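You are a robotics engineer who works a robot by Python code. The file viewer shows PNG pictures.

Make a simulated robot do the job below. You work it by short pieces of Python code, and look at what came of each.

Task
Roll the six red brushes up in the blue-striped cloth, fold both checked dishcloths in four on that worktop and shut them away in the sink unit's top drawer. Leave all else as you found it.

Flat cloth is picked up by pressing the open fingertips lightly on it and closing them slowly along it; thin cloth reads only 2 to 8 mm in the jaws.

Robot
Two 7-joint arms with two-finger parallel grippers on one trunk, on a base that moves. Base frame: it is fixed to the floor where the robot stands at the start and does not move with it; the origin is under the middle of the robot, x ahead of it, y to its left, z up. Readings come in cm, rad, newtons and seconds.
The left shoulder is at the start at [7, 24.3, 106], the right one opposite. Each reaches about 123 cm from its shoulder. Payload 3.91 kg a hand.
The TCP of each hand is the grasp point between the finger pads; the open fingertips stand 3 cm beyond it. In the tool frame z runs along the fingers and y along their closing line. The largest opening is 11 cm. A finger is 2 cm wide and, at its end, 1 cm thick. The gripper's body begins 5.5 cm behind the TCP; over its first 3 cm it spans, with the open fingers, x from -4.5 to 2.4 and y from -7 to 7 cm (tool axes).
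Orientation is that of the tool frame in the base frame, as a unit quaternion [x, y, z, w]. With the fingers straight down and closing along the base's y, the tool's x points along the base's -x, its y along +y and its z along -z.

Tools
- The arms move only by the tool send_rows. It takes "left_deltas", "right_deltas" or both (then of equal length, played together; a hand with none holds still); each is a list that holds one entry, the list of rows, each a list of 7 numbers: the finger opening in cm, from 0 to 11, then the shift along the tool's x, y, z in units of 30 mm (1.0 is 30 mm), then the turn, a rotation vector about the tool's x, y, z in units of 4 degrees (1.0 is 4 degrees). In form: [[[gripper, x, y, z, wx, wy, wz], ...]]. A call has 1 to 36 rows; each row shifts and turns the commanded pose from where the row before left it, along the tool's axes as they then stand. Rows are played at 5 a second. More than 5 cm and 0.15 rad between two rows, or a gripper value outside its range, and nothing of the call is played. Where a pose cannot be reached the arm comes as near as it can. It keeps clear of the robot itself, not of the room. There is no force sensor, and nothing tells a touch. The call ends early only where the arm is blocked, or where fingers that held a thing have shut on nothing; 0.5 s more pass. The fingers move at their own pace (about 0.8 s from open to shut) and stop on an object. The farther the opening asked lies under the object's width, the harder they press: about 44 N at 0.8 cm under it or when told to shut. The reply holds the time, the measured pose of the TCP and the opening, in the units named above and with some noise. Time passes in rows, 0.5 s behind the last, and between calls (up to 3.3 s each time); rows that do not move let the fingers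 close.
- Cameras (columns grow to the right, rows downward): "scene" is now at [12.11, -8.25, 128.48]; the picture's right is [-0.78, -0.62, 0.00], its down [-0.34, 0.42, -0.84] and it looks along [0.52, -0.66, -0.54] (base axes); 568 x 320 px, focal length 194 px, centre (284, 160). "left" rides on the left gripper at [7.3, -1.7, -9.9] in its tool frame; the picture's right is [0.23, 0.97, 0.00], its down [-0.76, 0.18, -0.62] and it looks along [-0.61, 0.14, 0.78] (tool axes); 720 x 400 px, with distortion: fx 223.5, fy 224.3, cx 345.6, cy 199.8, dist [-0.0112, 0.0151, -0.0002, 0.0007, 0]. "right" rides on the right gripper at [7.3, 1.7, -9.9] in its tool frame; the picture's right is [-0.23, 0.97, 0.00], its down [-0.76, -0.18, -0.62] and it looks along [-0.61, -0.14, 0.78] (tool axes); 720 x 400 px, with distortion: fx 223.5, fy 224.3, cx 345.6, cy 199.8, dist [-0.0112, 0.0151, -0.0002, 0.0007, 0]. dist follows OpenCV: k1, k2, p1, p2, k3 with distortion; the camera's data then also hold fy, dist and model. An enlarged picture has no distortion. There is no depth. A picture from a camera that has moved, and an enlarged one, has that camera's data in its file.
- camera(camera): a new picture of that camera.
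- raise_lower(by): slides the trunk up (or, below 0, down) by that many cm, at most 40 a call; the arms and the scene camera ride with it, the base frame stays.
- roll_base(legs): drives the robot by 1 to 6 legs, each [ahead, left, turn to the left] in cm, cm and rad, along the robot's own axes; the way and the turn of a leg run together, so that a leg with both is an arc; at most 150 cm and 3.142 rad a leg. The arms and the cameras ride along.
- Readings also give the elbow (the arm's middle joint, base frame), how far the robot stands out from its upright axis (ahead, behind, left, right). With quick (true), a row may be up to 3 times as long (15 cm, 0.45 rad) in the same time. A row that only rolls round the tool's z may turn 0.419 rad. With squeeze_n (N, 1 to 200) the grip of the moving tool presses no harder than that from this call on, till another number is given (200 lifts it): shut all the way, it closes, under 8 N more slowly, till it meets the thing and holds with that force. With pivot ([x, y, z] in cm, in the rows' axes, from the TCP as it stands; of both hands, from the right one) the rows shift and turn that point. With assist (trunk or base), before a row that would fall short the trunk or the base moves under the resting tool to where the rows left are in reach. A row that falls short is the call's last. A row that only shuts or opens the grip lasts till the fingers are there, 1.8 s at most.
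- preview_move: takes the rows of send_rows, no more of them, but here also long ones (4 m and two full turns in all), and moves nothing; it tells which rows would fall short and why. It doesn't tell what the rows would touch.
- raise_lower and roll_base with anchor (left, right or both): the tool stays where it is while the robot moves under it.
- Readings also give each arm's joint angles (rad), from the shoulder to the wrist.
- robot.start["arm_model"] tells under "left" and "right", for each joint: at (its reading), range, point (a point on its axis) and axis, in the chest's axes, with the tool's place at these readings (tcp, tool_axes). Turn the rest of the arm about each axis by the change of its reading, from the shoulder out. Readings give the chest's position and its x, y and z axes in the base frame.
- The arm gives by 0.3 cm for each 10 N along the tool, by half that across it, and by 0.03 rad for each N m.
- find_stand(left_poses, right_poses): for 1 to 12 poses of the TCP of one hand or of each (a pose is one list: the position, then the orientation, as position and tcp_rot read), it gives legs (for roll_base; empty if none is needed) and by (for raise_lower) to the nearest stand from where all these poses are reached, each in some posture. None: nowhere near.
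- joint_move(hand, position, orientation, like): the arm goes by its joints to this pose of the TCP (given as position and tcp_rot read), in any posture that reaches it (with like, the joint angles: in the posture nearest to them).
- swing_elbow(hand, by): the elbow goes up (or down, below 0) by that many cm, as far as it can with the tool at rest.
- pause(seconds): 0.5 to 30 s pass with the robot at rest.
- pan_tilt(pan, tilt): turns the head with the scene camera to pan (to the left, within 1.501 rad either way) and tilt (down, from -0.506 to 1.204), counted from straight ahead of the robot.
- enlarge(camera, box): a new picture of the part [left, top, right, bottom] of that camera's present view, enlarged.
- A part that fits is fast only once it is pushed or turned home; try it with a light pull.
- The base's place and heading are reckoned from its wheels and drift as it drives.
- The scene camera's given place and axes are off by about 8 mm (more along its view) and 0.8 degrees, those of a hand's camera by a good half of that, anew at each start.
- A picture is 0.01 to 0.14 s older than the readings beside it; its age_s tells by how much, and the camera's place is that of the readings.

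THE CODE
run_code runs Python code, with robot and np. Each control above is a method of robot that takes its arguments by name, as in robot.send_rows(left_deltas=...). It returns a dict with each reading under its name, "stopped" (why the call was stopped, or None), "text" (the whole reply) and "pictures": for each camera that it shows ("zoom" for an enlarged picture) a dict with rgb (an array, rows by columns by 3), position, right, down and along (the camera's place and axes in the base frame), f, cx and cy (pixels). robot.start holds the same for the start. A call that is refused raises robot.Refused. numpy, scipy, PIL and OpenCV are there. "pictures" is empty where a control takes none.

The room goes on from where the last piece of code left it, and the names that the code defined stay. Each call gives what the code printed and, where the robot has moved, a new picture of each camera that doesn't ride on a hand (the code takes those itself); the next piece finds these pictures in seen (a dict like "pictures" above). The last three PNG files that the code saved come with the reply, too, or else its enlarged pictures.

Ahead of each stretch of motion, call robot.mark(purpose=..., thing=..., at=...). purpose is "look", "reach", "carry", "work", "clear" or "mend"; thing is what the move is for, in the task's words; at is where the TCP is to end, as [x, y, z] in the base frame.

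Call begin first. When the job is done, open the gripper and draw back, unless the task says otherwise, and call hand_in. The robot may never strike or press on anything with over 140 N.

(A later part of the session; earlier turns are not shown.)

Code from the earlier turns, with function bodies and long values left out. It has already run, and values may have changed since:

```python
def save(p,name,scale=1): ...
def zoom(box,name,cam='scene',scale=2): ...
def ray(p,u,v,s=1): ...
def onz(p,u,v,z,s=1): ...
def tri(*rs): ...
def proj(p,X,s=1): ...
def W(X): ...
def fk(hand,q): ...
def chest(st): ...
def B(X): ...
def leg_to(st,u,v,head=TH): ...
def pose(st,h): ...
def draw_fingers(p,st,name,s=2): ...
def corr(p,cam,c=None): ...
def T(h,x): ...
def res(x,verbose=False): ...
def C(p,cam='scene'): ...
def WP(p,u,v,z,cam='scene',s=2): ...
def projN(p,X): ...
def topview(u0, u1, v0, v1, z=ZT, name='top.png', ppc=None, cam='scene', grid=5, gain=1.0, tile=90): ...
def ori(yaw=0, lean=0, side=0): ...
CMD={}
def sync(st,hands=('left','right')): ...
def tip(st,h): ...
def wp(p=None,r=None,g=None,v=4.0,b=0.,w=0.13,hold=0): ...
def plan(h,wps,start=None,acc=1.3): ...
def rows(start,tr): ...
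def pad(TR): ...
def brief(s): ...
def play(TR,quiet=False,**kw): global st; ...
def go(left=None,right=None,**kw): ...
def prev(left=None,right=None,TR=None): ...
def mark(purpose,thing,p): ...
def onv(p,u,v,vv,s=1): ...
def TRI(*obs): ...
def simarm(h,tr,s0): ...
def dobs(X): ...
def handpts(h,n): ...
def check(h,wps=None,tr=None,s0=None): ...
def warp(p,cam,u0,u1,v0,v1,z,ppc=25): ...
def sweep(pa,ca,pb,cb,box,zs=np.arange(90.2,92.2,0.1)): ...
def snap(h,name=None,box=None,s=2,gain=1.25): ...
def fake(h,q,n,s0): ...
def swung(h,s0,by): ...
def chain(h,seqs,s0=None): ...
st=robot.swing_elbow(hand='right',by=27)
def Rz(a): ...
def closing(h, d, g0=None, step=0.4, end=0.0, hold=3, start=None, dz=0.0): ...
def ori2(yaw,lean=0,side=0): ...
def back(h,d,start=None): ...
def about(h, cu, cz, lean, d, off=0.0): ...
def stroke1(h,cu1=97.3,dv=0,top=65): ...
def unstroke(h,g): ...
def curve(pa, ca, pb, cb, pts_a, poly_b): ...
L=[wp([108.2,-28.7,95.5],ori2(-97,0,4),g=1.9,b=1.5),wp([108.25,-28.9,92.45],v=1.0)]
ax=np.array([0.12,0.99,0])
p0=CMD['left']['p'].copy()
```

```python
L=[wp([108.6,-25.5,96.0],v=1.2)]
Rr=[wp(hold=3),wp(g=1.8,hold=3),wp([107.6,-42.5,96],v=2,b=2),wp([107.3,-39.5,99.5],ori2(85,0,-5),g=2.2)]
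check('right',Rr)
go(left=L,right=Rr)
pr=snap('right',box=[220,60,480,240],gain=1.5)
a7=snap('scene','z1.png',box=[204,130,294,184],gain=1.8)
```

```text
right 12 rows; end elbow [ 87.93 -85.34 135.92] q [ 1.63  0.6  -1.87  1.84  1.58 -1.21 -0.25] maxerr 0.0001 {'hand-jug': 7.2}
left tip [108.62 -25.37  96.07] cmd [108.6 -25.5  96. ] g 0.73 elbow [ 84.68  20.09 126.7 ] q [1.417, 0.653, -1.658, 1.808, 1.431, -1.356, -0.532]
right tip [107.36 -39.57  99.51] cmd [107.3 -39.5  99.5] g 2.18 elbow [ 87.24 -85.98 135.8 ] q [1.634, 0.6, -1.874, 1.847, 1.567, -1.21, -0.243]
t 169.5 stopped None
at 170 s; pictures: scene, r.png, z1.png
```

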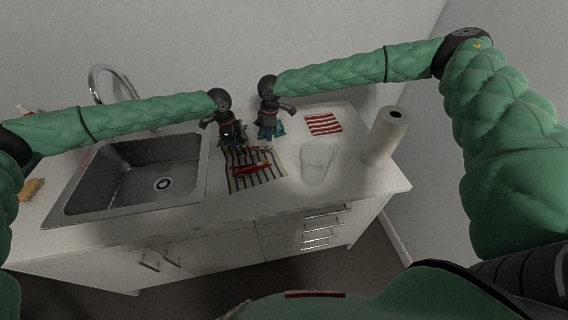

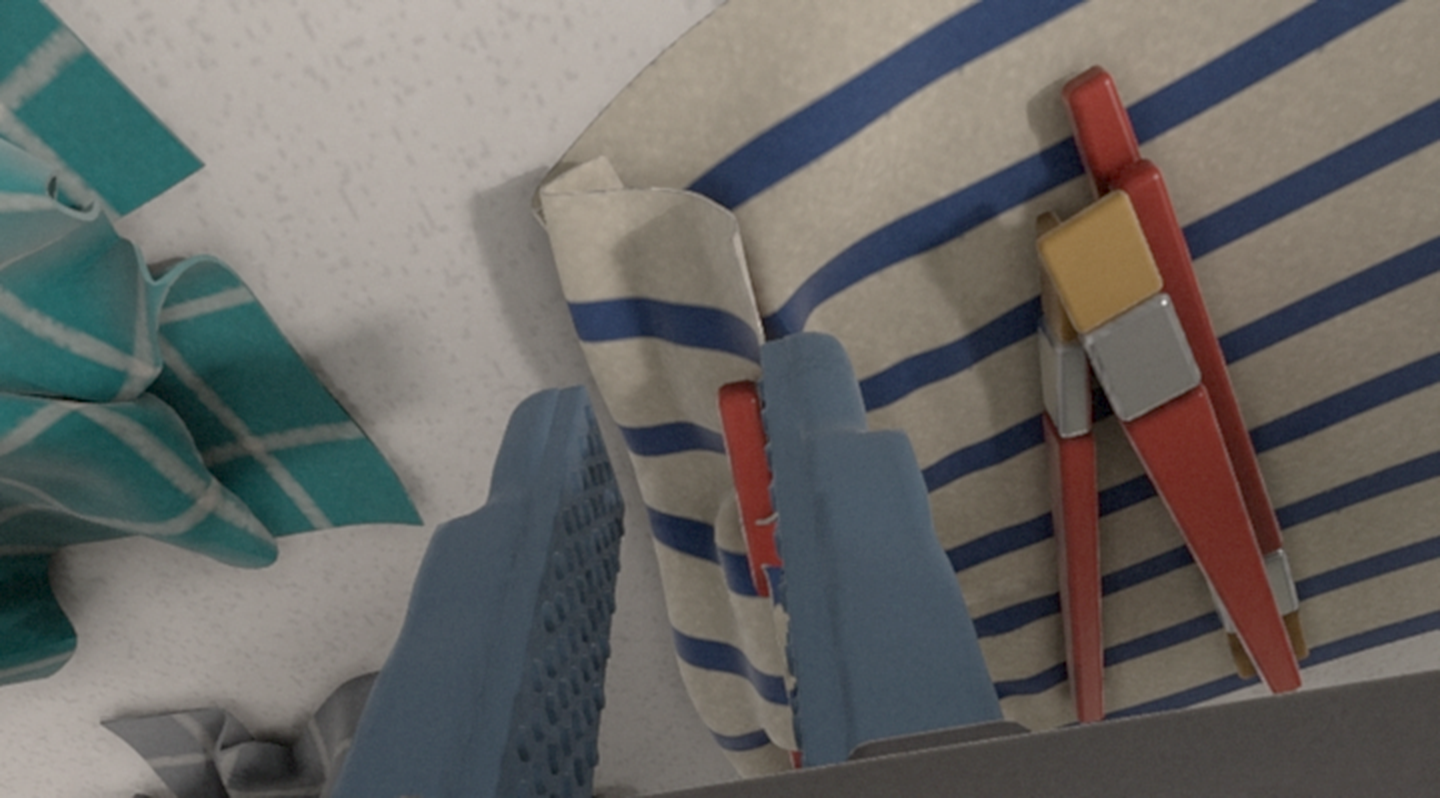

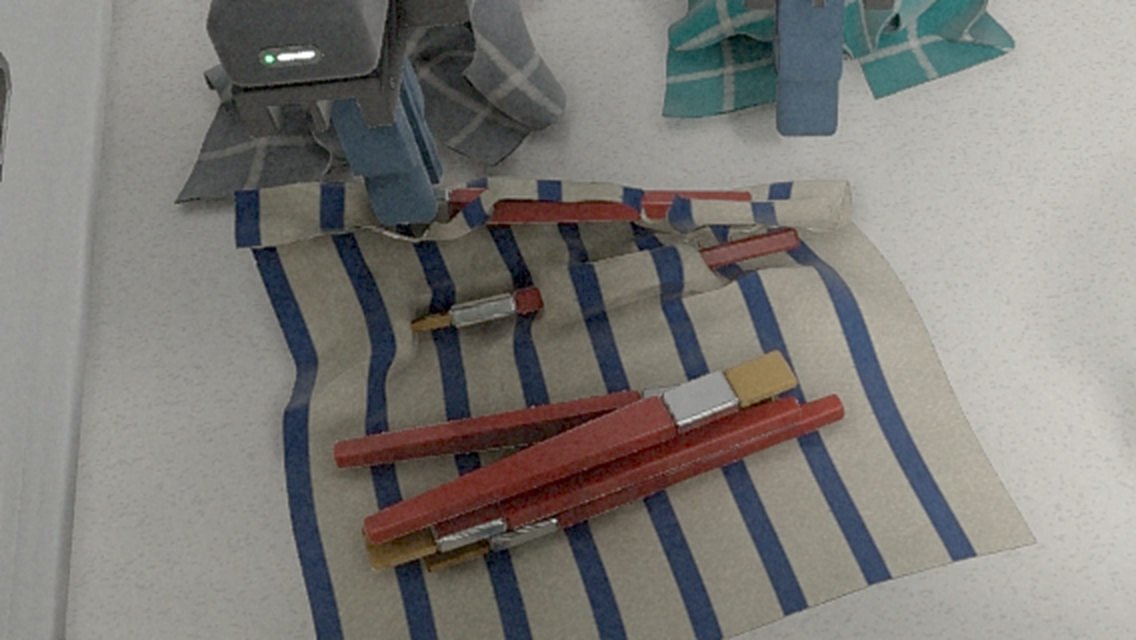

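```python
E,e=TRI(('right',pr,738,388),('scene',a7,750,193)); print(E,e)
F,e=TRI(('right',pr,768,567),('scene',a7,644,194)); print(F,e)
print('near cloth',TRI(('right',pr,733,210),('scene',a7,849,222)))
sync(st)
d=(E-F)/np.linalg.norm(E-F); g=E-d*1.3; g[2]=E[2]-0.55; print(g,d)
Rr=[wp(g+[0,0,1.5],ori2(83,0,-5),g=1.6,v=1.5,b=0.8),wp(g,v=0.7)]
prev(right=Rr)
go(right=Rr)
pr=snap('right',box=[280,90,420,210],gain=1.5)
a7=snap('scene','z1.png',box=[214,132,284,166],gain=1.8)
```

```text
[107.11 -37.38  95.2 ] [0.09, 0.09]
[107.61 -33.51  95.49] [0.03, 0.03]
near cloth (array([106.15, -40.48,  94.33]), [0.31, 0.31])
[107.28 -36.1   94.65] [-0.13 -0.99 -0.07]
6 rows; every row is in reach
left tip [108.54 -25.4   96.03] cmd [108.62 -25.37  96.07] g 0.73 elbow [ 84.72  19.99 127.2 ] q [1.424, 0.651, -1.672, 1.808, 1.433, -1.346, -0.529]
right tip [107.18 -36.08  94.61] cmd [107.28 -36.1   94.65] g 1.47 elbow [ 89.14 -82.48 133.2 ] q [1.574, 0.527, -1.897, 1.796, 1.518, -1.168, -0.171]
t 175.4 stopped None
at 176 s; pictures: scene, r.png, z1.png
```

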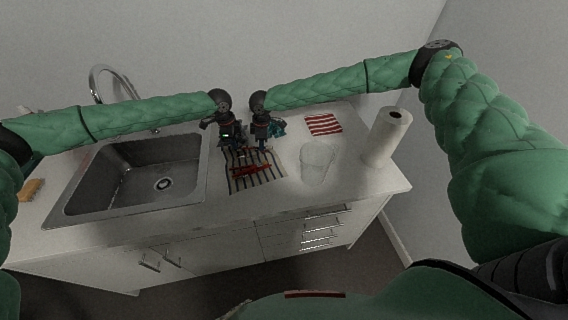

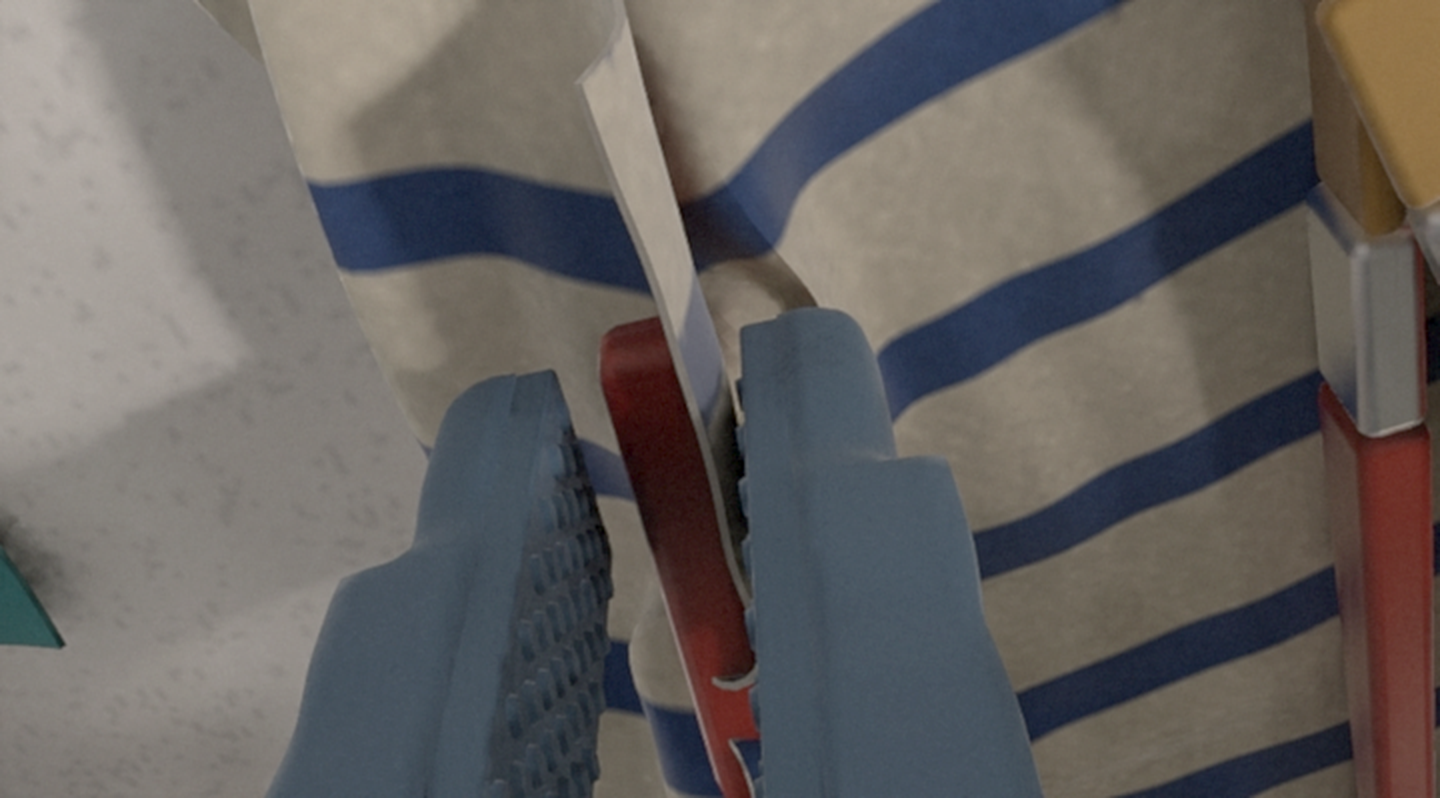

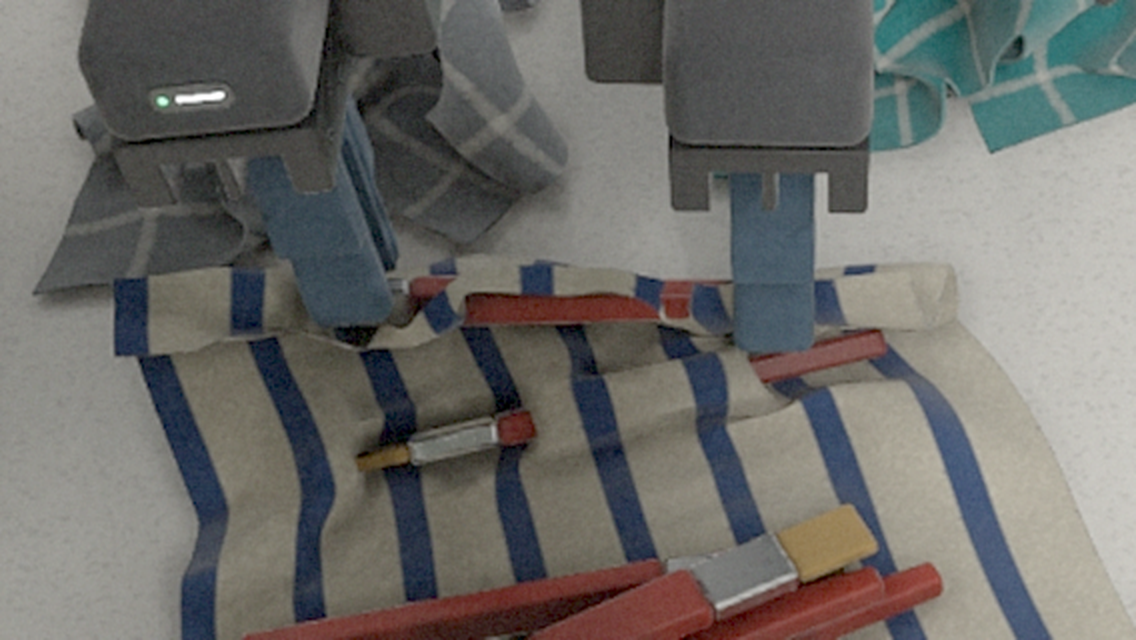

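```python
sync(st); p0=CMD['right']['p'].copy()
print(WP(pr,630,325,95.2,'right'),WP(pr,603,345,95.2,'right'),WP(pr,665,320,95.2,'right'),WP(pr,742,326,94.55,'right'))
go(right=[wp(p0+[0,0,1.3],v=1),wp(p0+[0.42,-0.05,1.3],v=1),wp(p0+[0.42,-0.05,0.0],v=0.5)])
pr=snap('right',box=[280,90,420,210],gain=1.5)
```

```text
[106.99 -37.59  95.2 ] [107.26 -37.51  95.2 ] [106.72 -37.53  95.2 ] [106.24 -36.93  94.55]
left tip [108.57 -25.38  96.  ] cmd [108.54 -25.4   96.03] g 0.73 elbow [ 84.76  19.9  127.2 ] q [1.426, 0.651, -1.674, 1.808, 1.431, -1.347, -0.527]
right tip [107.66 -36.15  94.66] cmd [107.6  -36.13  94.61] g 1.47 elbow [ 89.05 -82.52 132.9 ] q [1.569, 0.527, -1.887, 1.785, 1.52, -1.173, -0.182]
t 181.1 stopped None
at 181 s; pictures: scene, r.png
```

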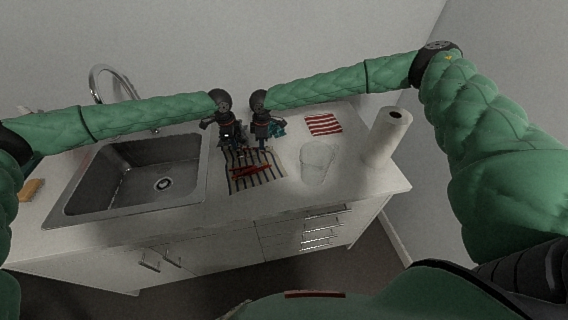

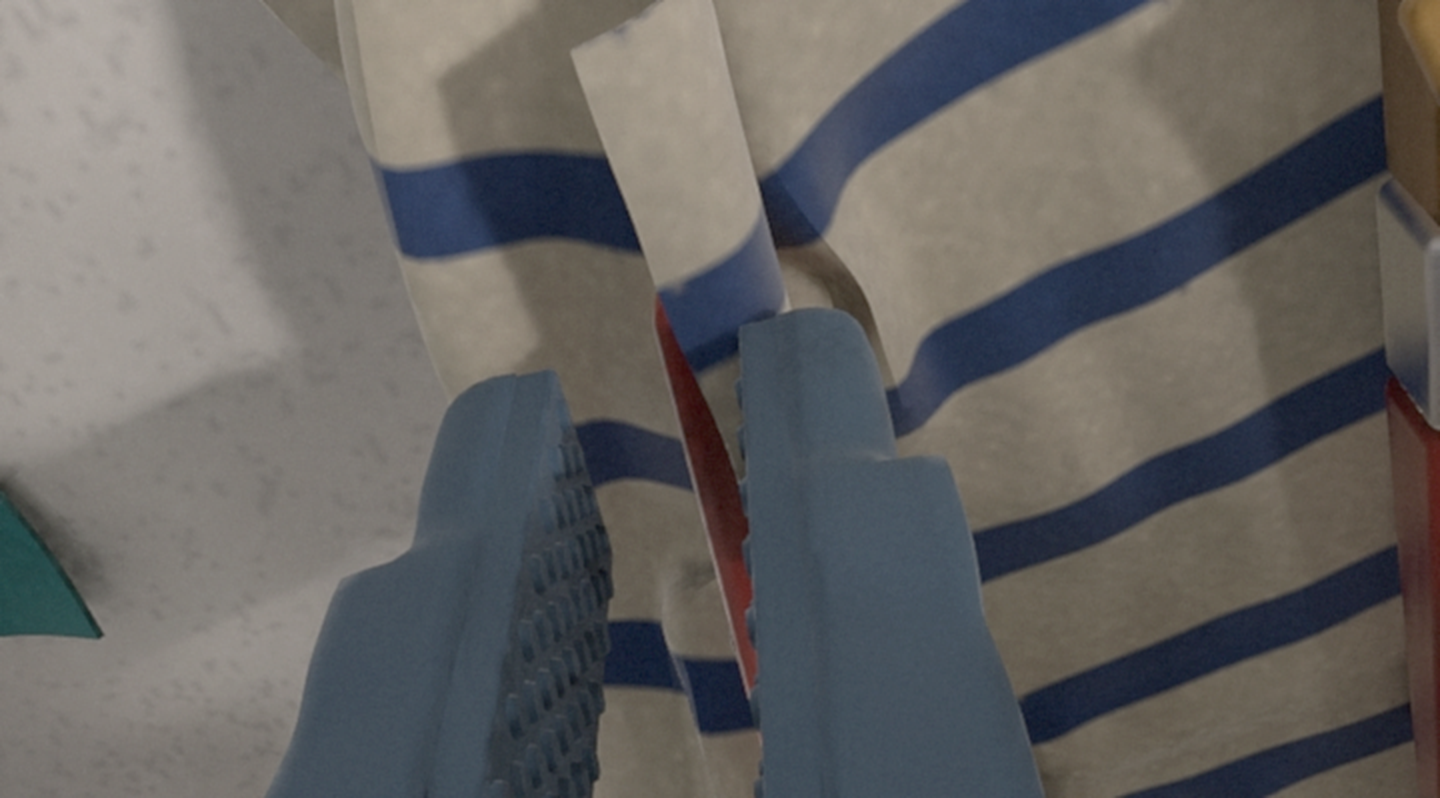

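```python
sync(st)
Rr=[wp([107.2,-37,102.5],ori2(83,0,0),g=2.2,v=2.5)]
L=[wp(hold=2),wp([108.57,-25.6,94.6],ori2(-97,0,32),v=1,w=0.08)]
prev(left=L,right=Rr)
go(left=L,right=Rr)
pr=snap('right',box=[250,70,450,230],gain=1.5)
pl=snap('left',box=[250,40,450,220],gain=1.8)
a7=snap('scene','z1.png',box=[204,128,294,180],gain=1.8)
```

```text
10 rows; every row is in reach
left tip [108.53 -25.59  94.63] cmd [108.57 -25.6   94.6 ] g 0.73 elbow [ 78.16  26.14 120.6 ] q [1.225, 0.798, -1.496, 1.812, 1.628, -0.99, -0.801]
right tip [107.17 -36.89 102.47] cmd [107.2 -37.  102.5] g 2.18 elbow [ 89.06 -82.29 138.3 ] q [1.681, 0.524, -1.874, 1.831, 1.587, -1.307, -0.147]
t 187.5 stopped None
at 189 s; pictures: scene, r.png, l.png, z1.png
```

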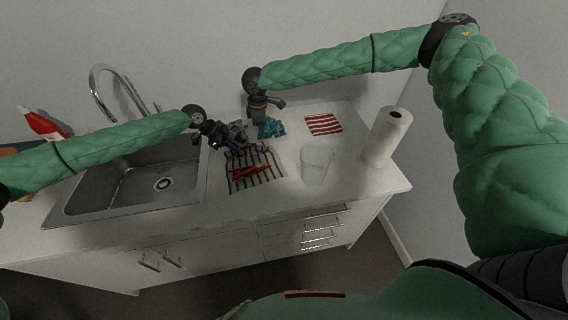

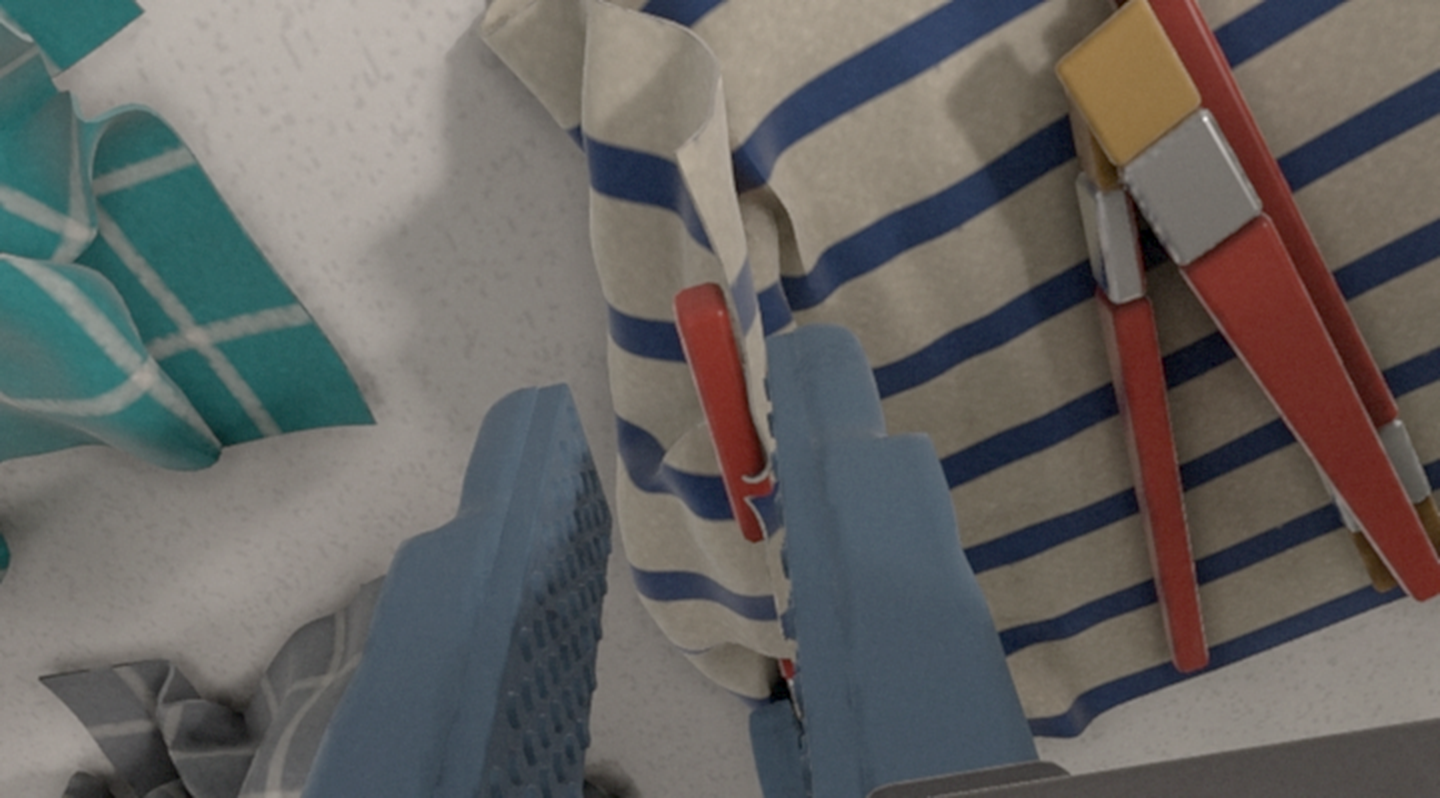

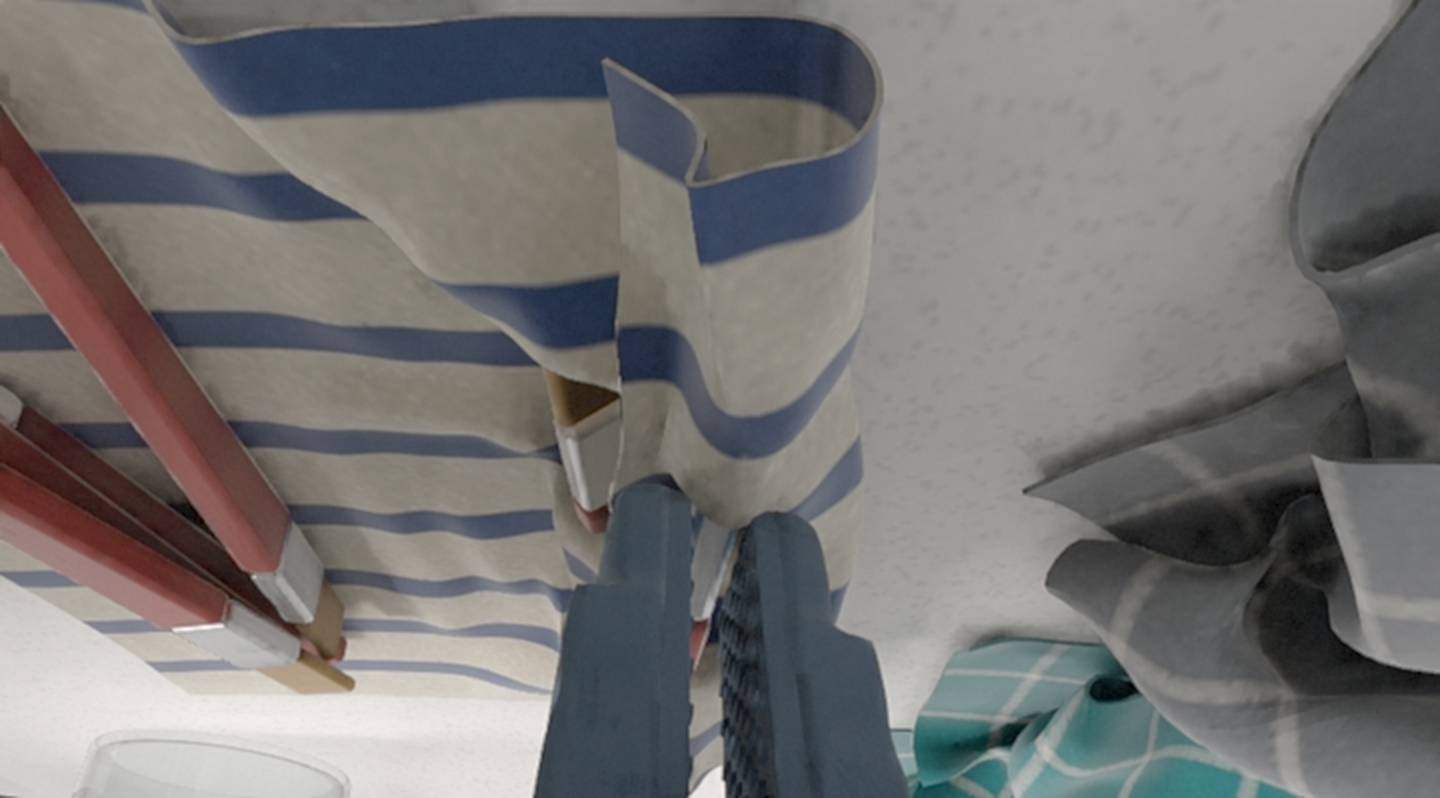

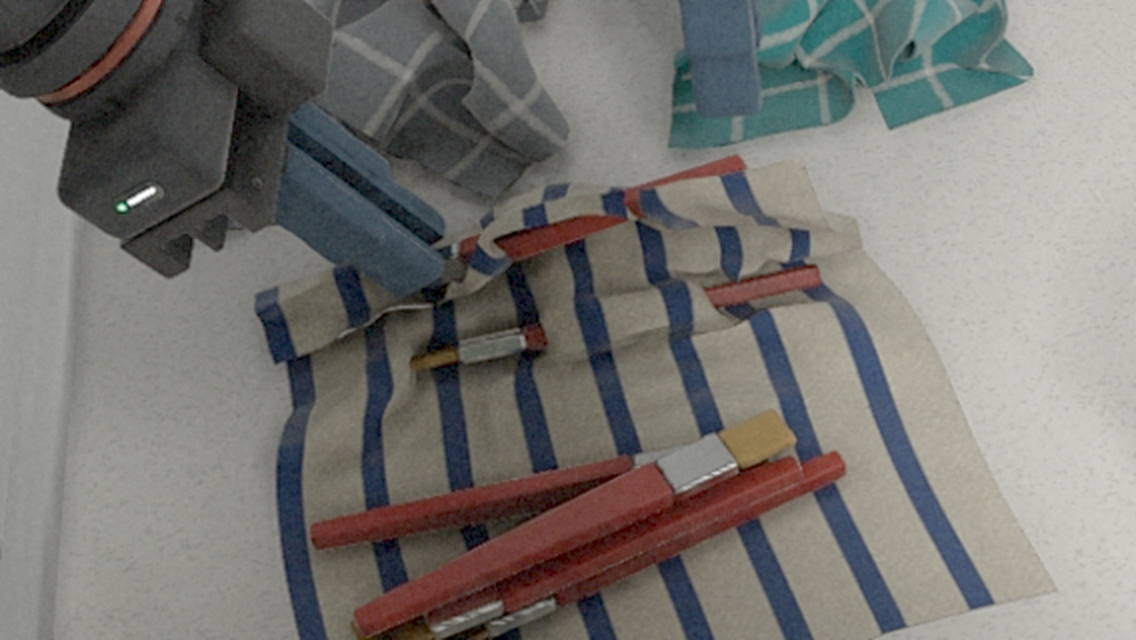

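```python
E,e=TRI(('right',pr,700,298),('scene',a7,741,157)); print(E,e)
F,e=TRI(('right',pr,752,538),('scene',a7,625,190)); print(F,e)
print('strip corner',TRI(('right',pr,677,151),('scene',a7,803,161)),'stripe',TRI(('right',pr,729,288),('scene',a7,722,173)),TRI(('right',pr,742,262),('scene',a7,744,171)))
```

```text
[106.97 -37.01  98.78] [0.06, 0.06]
[107.54 -32.67  97.78] [0.33, 0.33]
strip corner (array([106.56, -39.01,  98.65]), [0.01, 0.01]) stripe (array([106.69, -36.54,  98.24]), [0.34, 0.34]) (array([106.29, -37.14,  98.69]), [0.18, 0.18])
at 189 s; pictures: none, as the robot has not moved
```

```python
sync(st)
Rr=[wp([107.05,-38.7,100],g=1.4,v=1.5,b=0.7),wp([107.05,-38.7,96.9],v=0.8)]
go(right=Rr)
pr=snap('right',box=[280,90,420,220],gain=1.5)
a7=snap('scene','z1.png',box=[224,132,284,166],gain=1.8)
```

```text
left tip [108.55 -25.59  94.64] cmd [108.53 -25.59  94.63] g 0.73 elbow [ 78.25  26.18 121.  ] q [1.23, 0.796, -1.506, 1.81, 1.63, -0.983, -0.803]
right tip [107.03 -38.65  96.91] cmd [107.05 -38.7   96.9 ] g 1.34 elbow [ 88.89 -82.91 135.8 ] q [1.628, 0.536, -1.923, 1.819, 1.525, -1.25, -0.155]
t 194.0 stopped None
at 195 s; pictures: scene, r.png, z1.png
```

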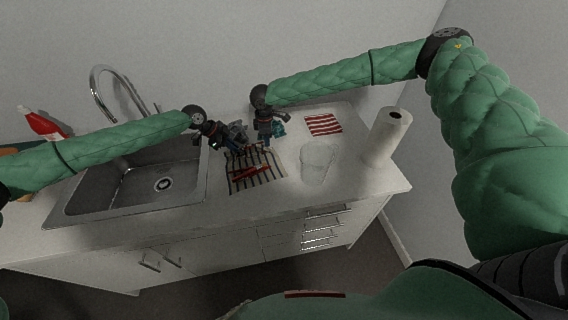

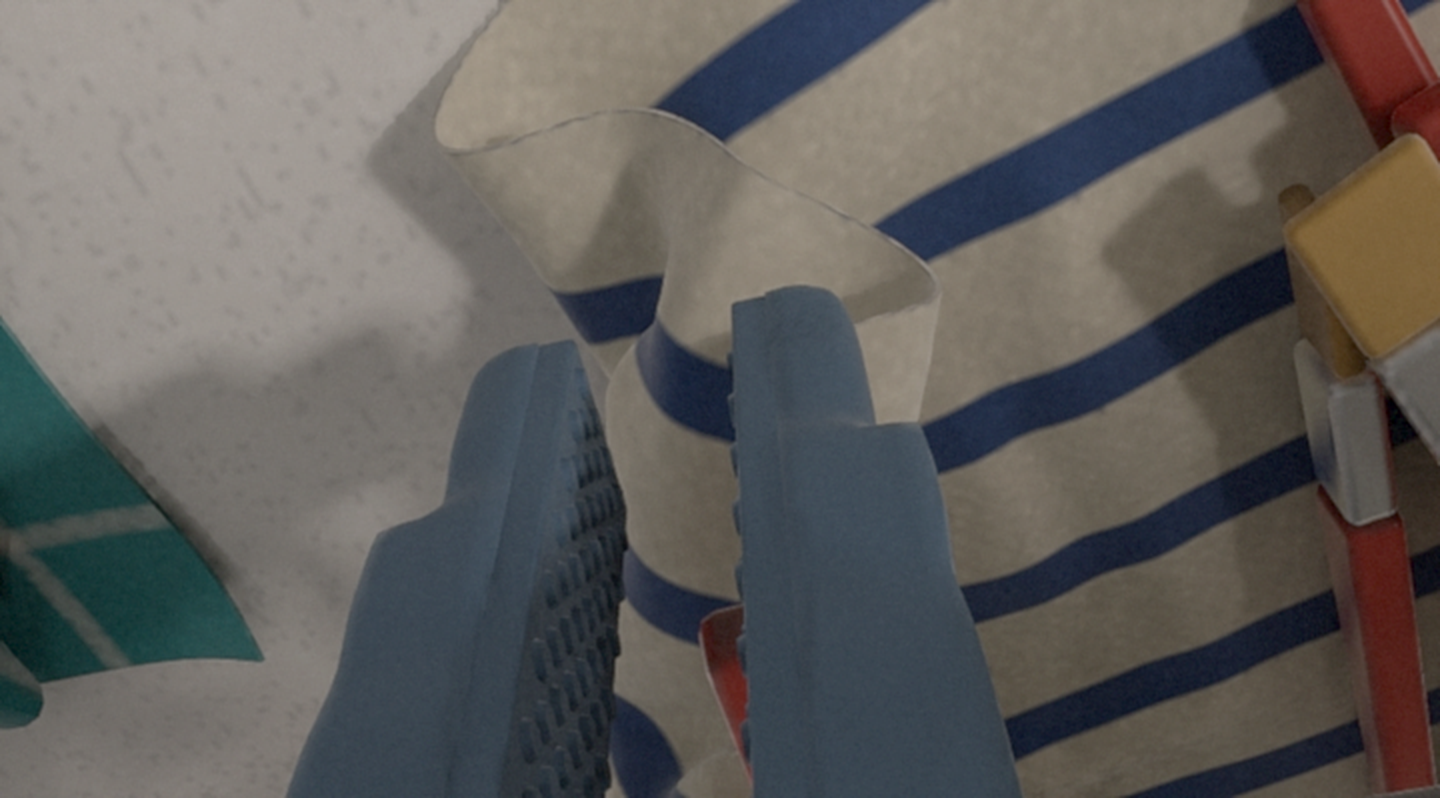

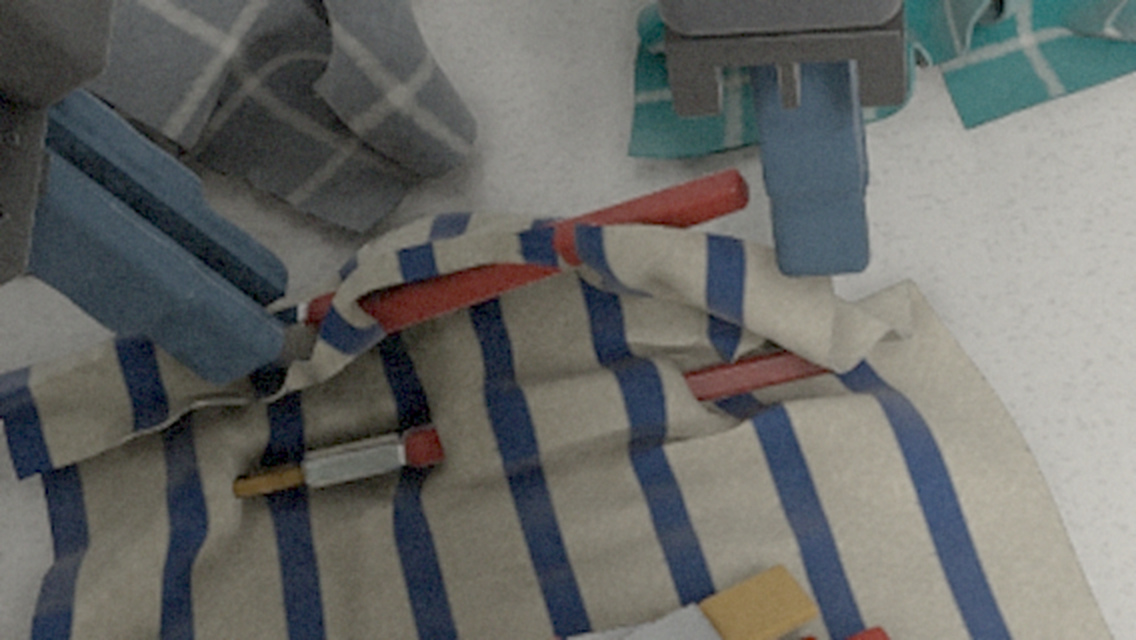

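```python
E,e=TRI(('right',pr,722,615),('scene',a7,738,171)); print(E,e)
go(right=[wp([106.85,-38.2,96.9],v=0.7,b=0.3),wp([107.12,-36.0,96.9],v=0.7),wp(g=0)],squeeze_n=30)
pr=snap('right',box=[280,90,420,220],gain=1.5)
a7=snap('scene','z1.png',box=[224,132,284,166],gain=1.8)
```

```text
[107.22 -37.06  98.42] [0.18, 0.18]
left tip [108.53 -25.6   94.63] cmd [108.53 -25.59  94.63] g 0.73 elbow [ 78.29  26.09 121.  ] q [1.232, 0.796, -1.508, 1.808, 1.63, -0.984, -0.801]
right tip [107.18 -36.01  96.87] cmd [107.12 -36.    96.9 ] g 0.75 elbow [ 89.88 -80.87 135.3 ] q [1.618, 0.494, -1.908, 1.798, 1.525, -1.251, -0.134]
t 200.1 stopped None
at 200 s; pictures: scene, r.png, z1.png
```

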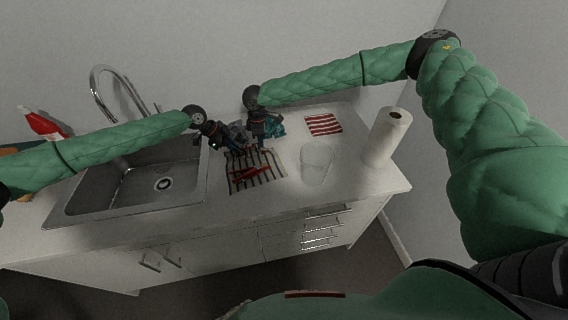

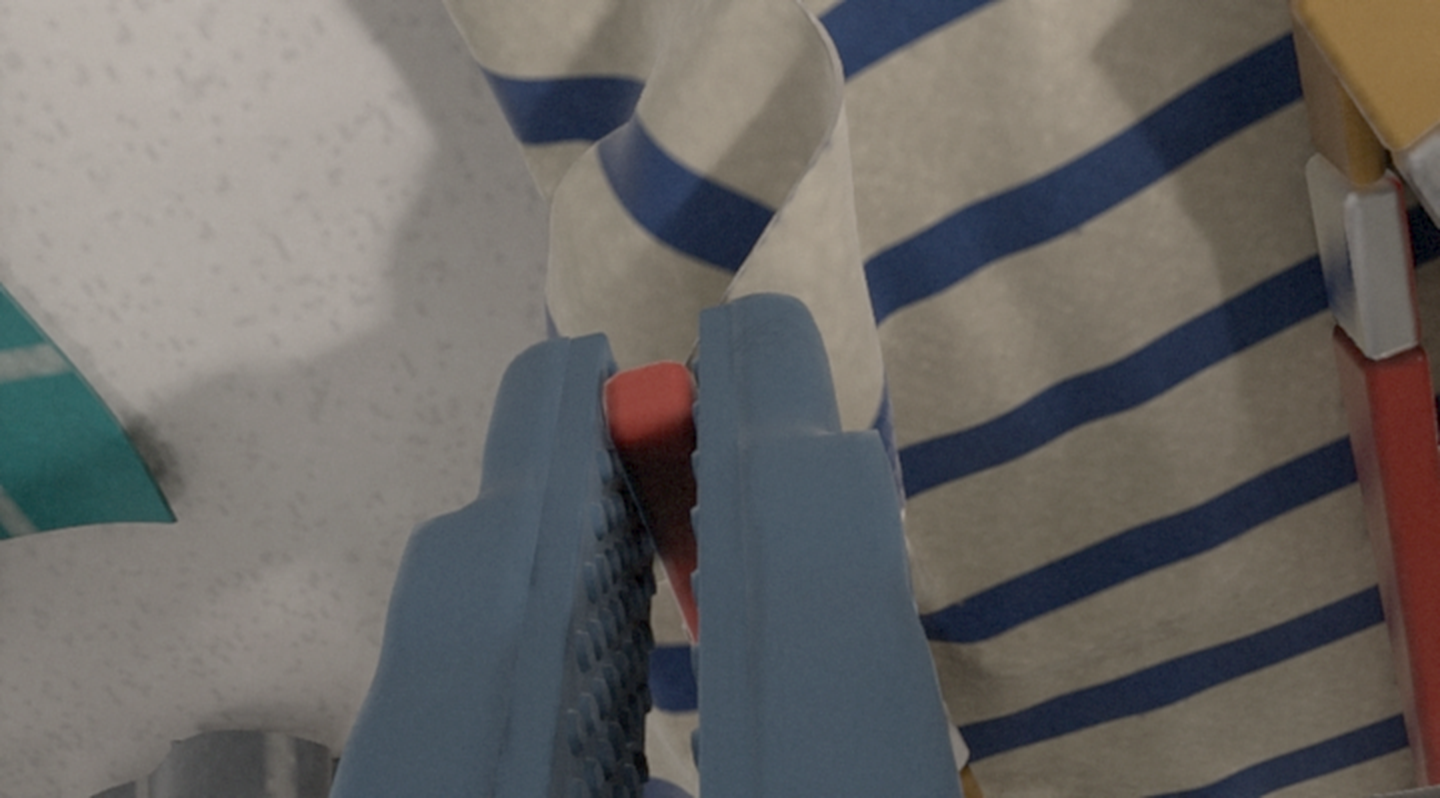

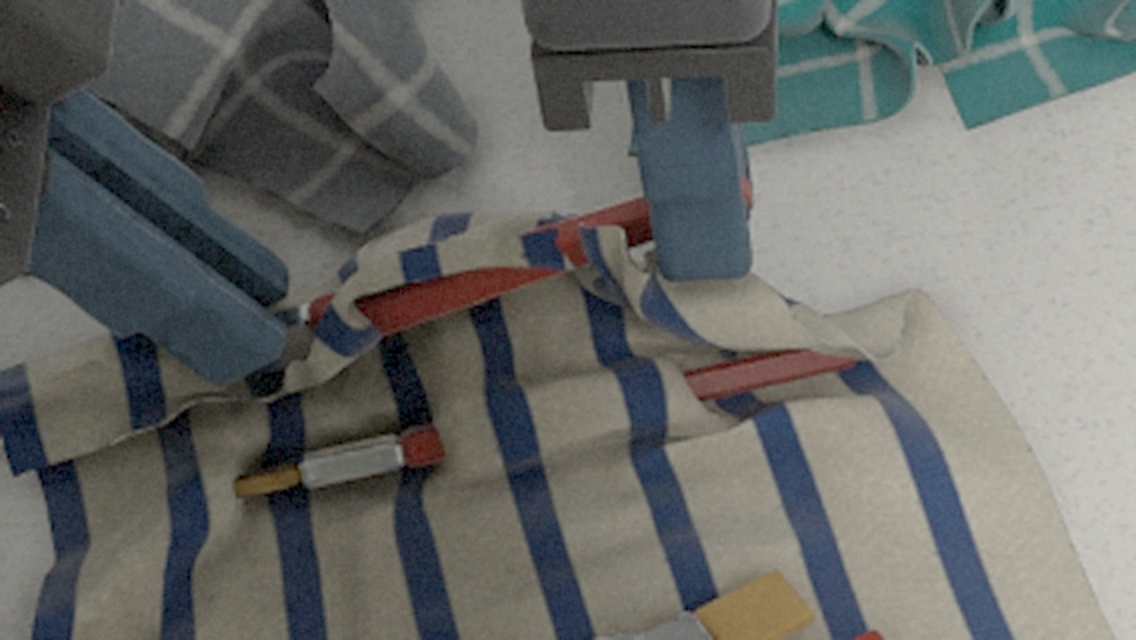

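```python
sync(st,['left'])
L=[wp(g=1.6,hold=2),wp(back('left',3),v=1.5,b=1.5),wp([107.5,-20,97.5],ori2(-90,0,0),g=3.5)]
go(left=L)
pl=snap('left',box=[250,60,450,230],gain=1.8)
a7=snap('scene','z1.png',box=[210,132,280,171],gain=1.8)
```

```text
left tip [107.55 -20.08  97.57] cmd [107.5 -20.   97.5] g 3.52 elbow [ 82.52  23.19 128.3 ] q [1.443, 0.724, -1.67, 1.861, 1.414, -1.421, -0.421]
right tip [107.16 -35.98  96.86] cmd [107.12 -36.    96.9 ] g 0.73 elbow [ 89.88 -80.87 135.3 ] q [1.618, 0.494, -1.906, 1.796, 1.529, -1.255, -0.136]
t 203.0 stopped None
at 203 s; pictures: scene, l.png, z1.png
```

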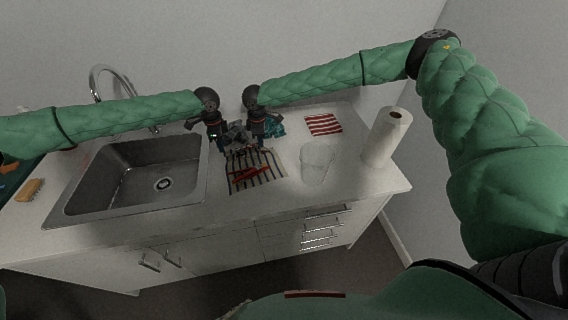

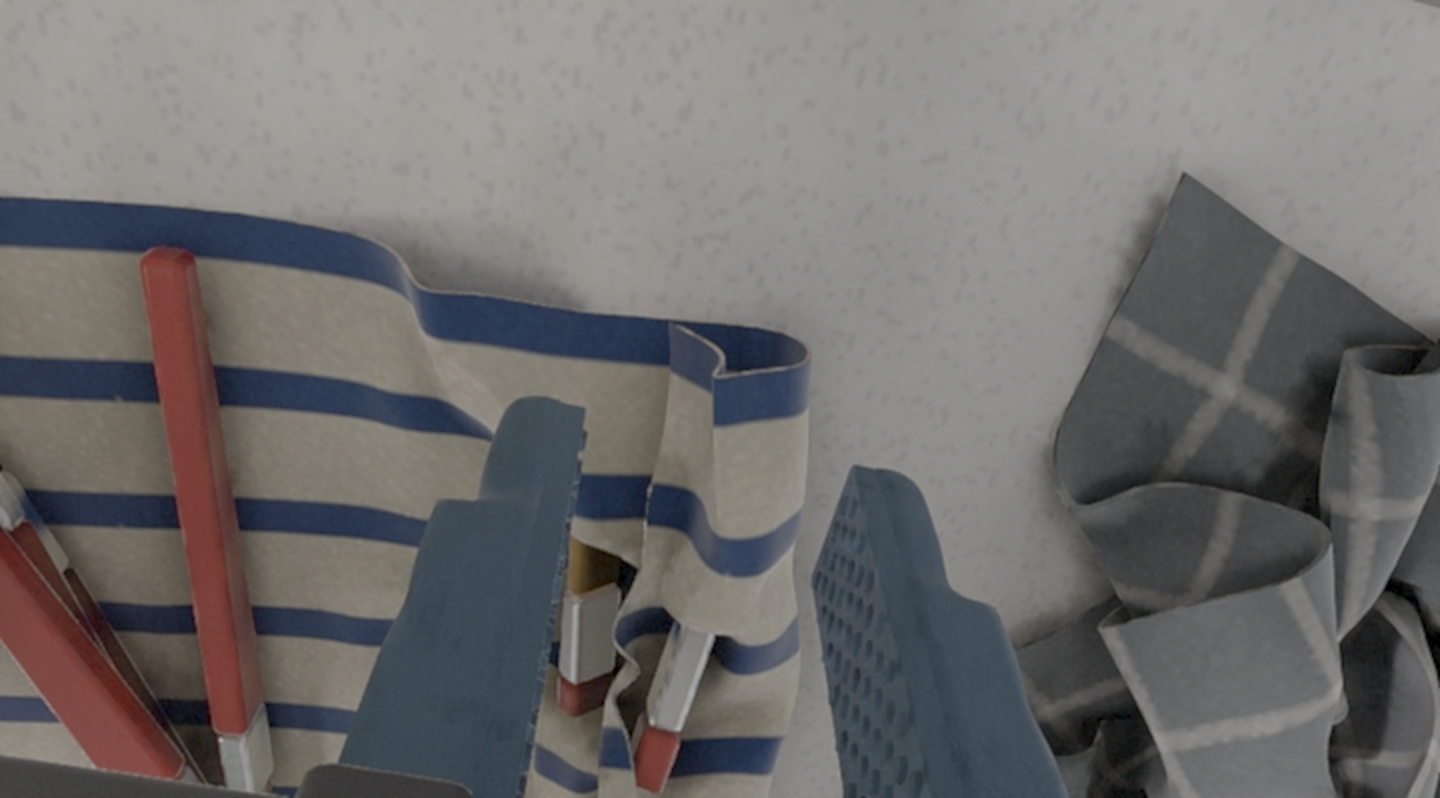

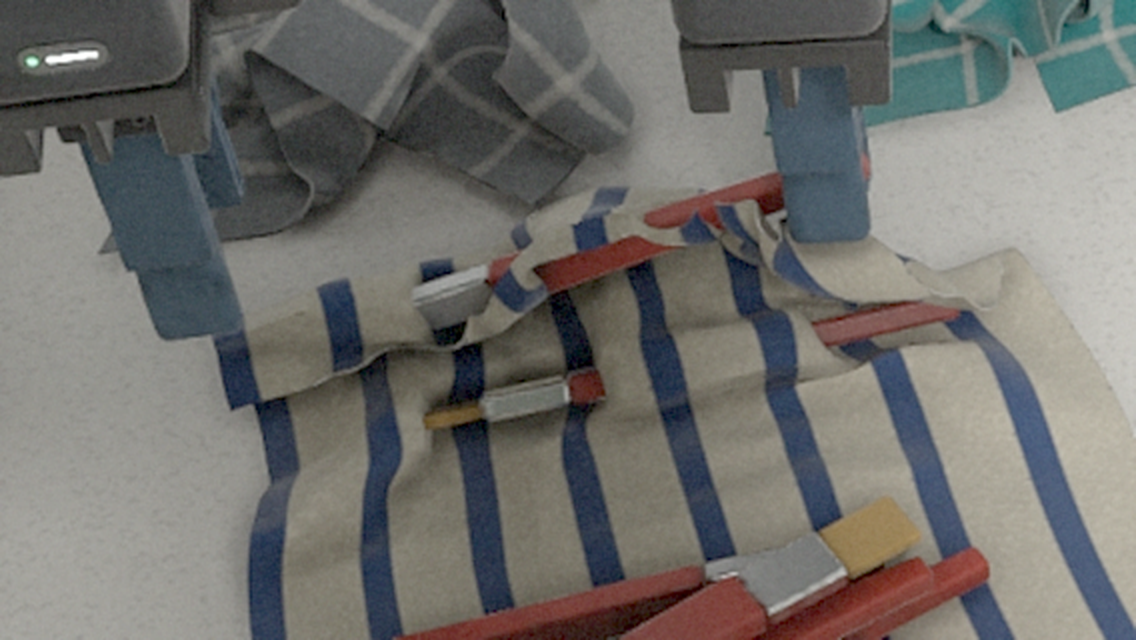

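```python
Cn,e=TRI(('left',pl,672,322),('scene',a7,231,409)); print(Cn,e)
print(TRI(('left',pl,713,377),('scene',a7,222,368)),TRI(('left',pl,714,425),('scene',a7,250,360)),WP(pl,808,360,92.3,'left'))
print('ferrule',TRI(('left',pl,700,633),('scene',a7,414,291)),TRI(('left',pl,663,727),('scene',a7,487,268)))
```

```text
[106.79 -19.65  92.68] [0.05, 0.05]
(array([107.44, -19.8 ,  93.79]), [0.26, 0.26]) (array([107.62, -20.56,  93.85]), [0.32, 0.32]) [109.37 -19.96  92.3 ]
ferrule (array([108.5 , -24.79,  94.43]), [0.03, 0.03]) (array([108.25, -26.8 ,  95.08]), [0.03, 0.03])
at 203 s; pictures: none, as the robot has not moved
```

```python
sync(st,['left'])
go(left=[wp([107.9,-20.3,92.1],g=4.0,v=1.5)],quiet=True)
play({'left':closing('left',[0,0,0],step=0.7,hold=3)},quiet=True); print(st['left_grip_width'])
axr=np.array([-0.1,-0.96,0.27]); p0=CMD['right']['p'].copy()
go(right=[wp(p0+axr*6,v=0.7)],left=[wp([107.8,-19.5,93],v=0.7)])
pl=snap('left',box=[250,80,450,230],gain=1.8)
a7=snap('scene','z1.png',box=[210,125,300,176],gain=1.8)
```

```text
0.22
left tip [107.79 -19.54  92.96] cmd [107.8 -19.5  93. ] g 0.22 elbow [ 82.38  23.03 126.2 ] q [1.396, 0.719, -1.695, 1.827, 1.37, -1.372, -0.438]
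right tip [106.51 -41.83  98.51] cmd [106.52 -41.76  98.52] g 0.73 elbow [ 87.15 -86.01 136.5 ] q [1.648, 0.6, -1.915, 1.862, 1.534, -1.264, -0.182]
t 209.6 stopped None
at 210 s; pictures: scene, l.png, z1.png
```

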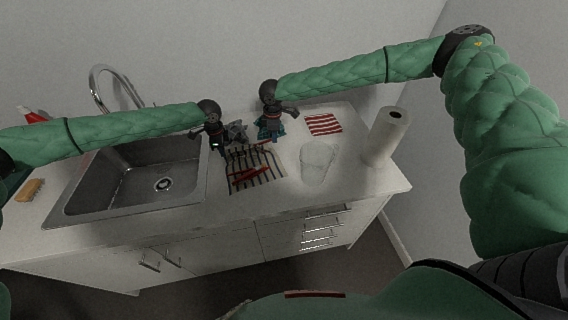

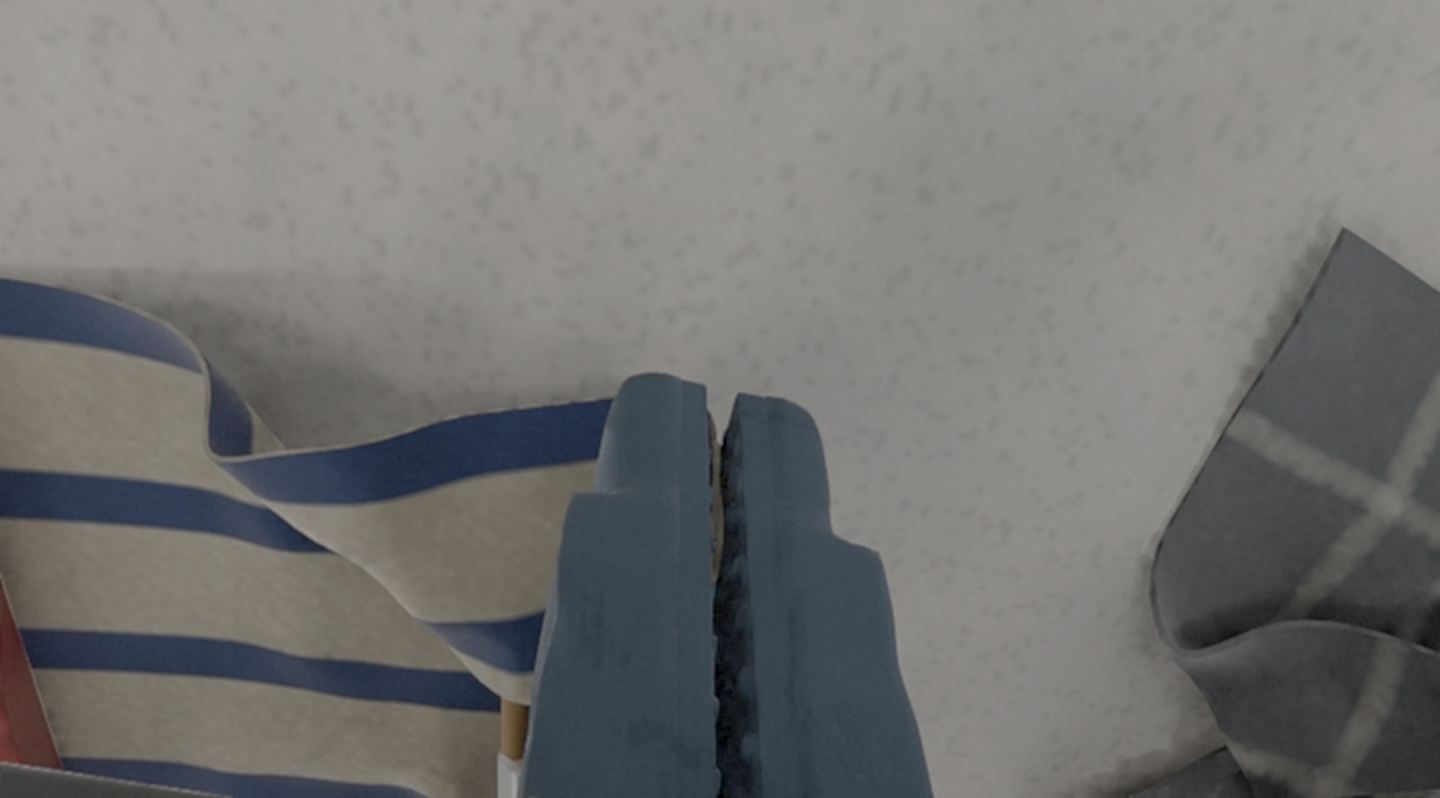

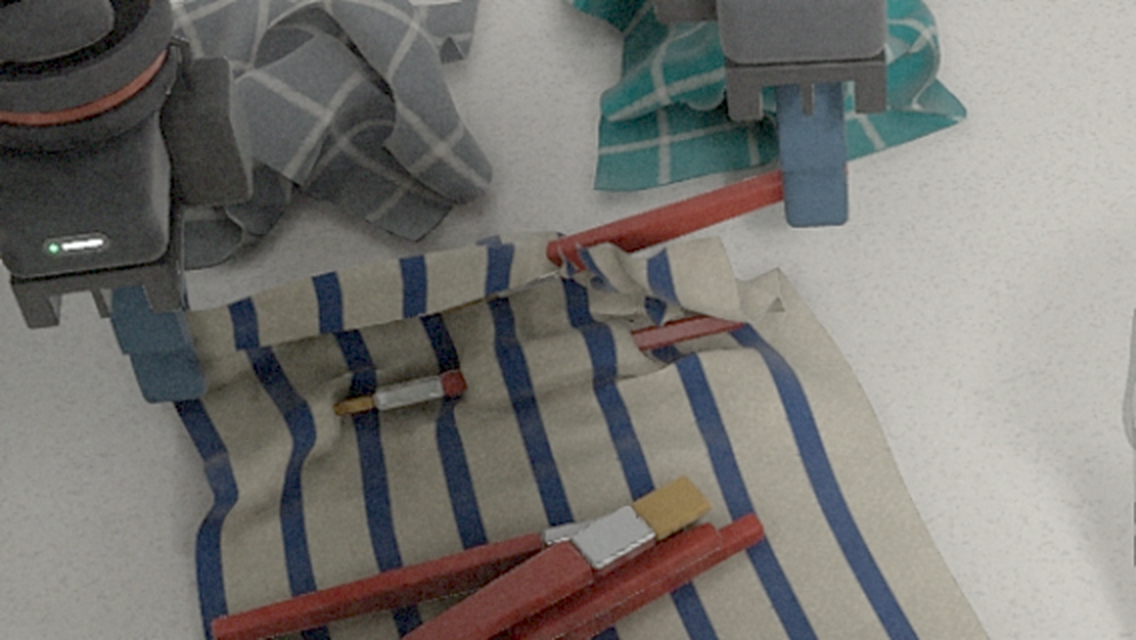

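```python
p0=CMD['right']['p'].copy()
Rr=[wp(p0+np.array([-0.03,-0.96,0.27])*9,v=0.8)]
check('right',Rr)
go(right=Rr)
a7=snap('scene','z1.png',box=[210,125,310,205],gain=1.8)
```

```text
right 12 rows; end elbow [ 83.06 -92.22 137.94] q [ 1.69  0.75 -1.92  1.92  1.55 -1.29 -0.29] maxerr 0.0001 {'hand-jug': 5.2}
left tip [107.76 -19.6   92.98] cmd [107.8 -19.5  93. ] g 0.22 elbow [ 82.42  22.93 126.4 ] q [1.393, 0.719, -1.696, 1.824, 1.367, -1.368, -0.44]
right tip [106.23 -50.42 100.95] cmd [106.25 -50.4  100.95] g 0.73 elbow [ 82.41 -92.86 137.6 ] q [1.674, 0.754, -1.911, 1.918, 1.538, -1.29, -0.283]
t 213.2 stopped None
at 213 s; pictures: scene, z1.png
```

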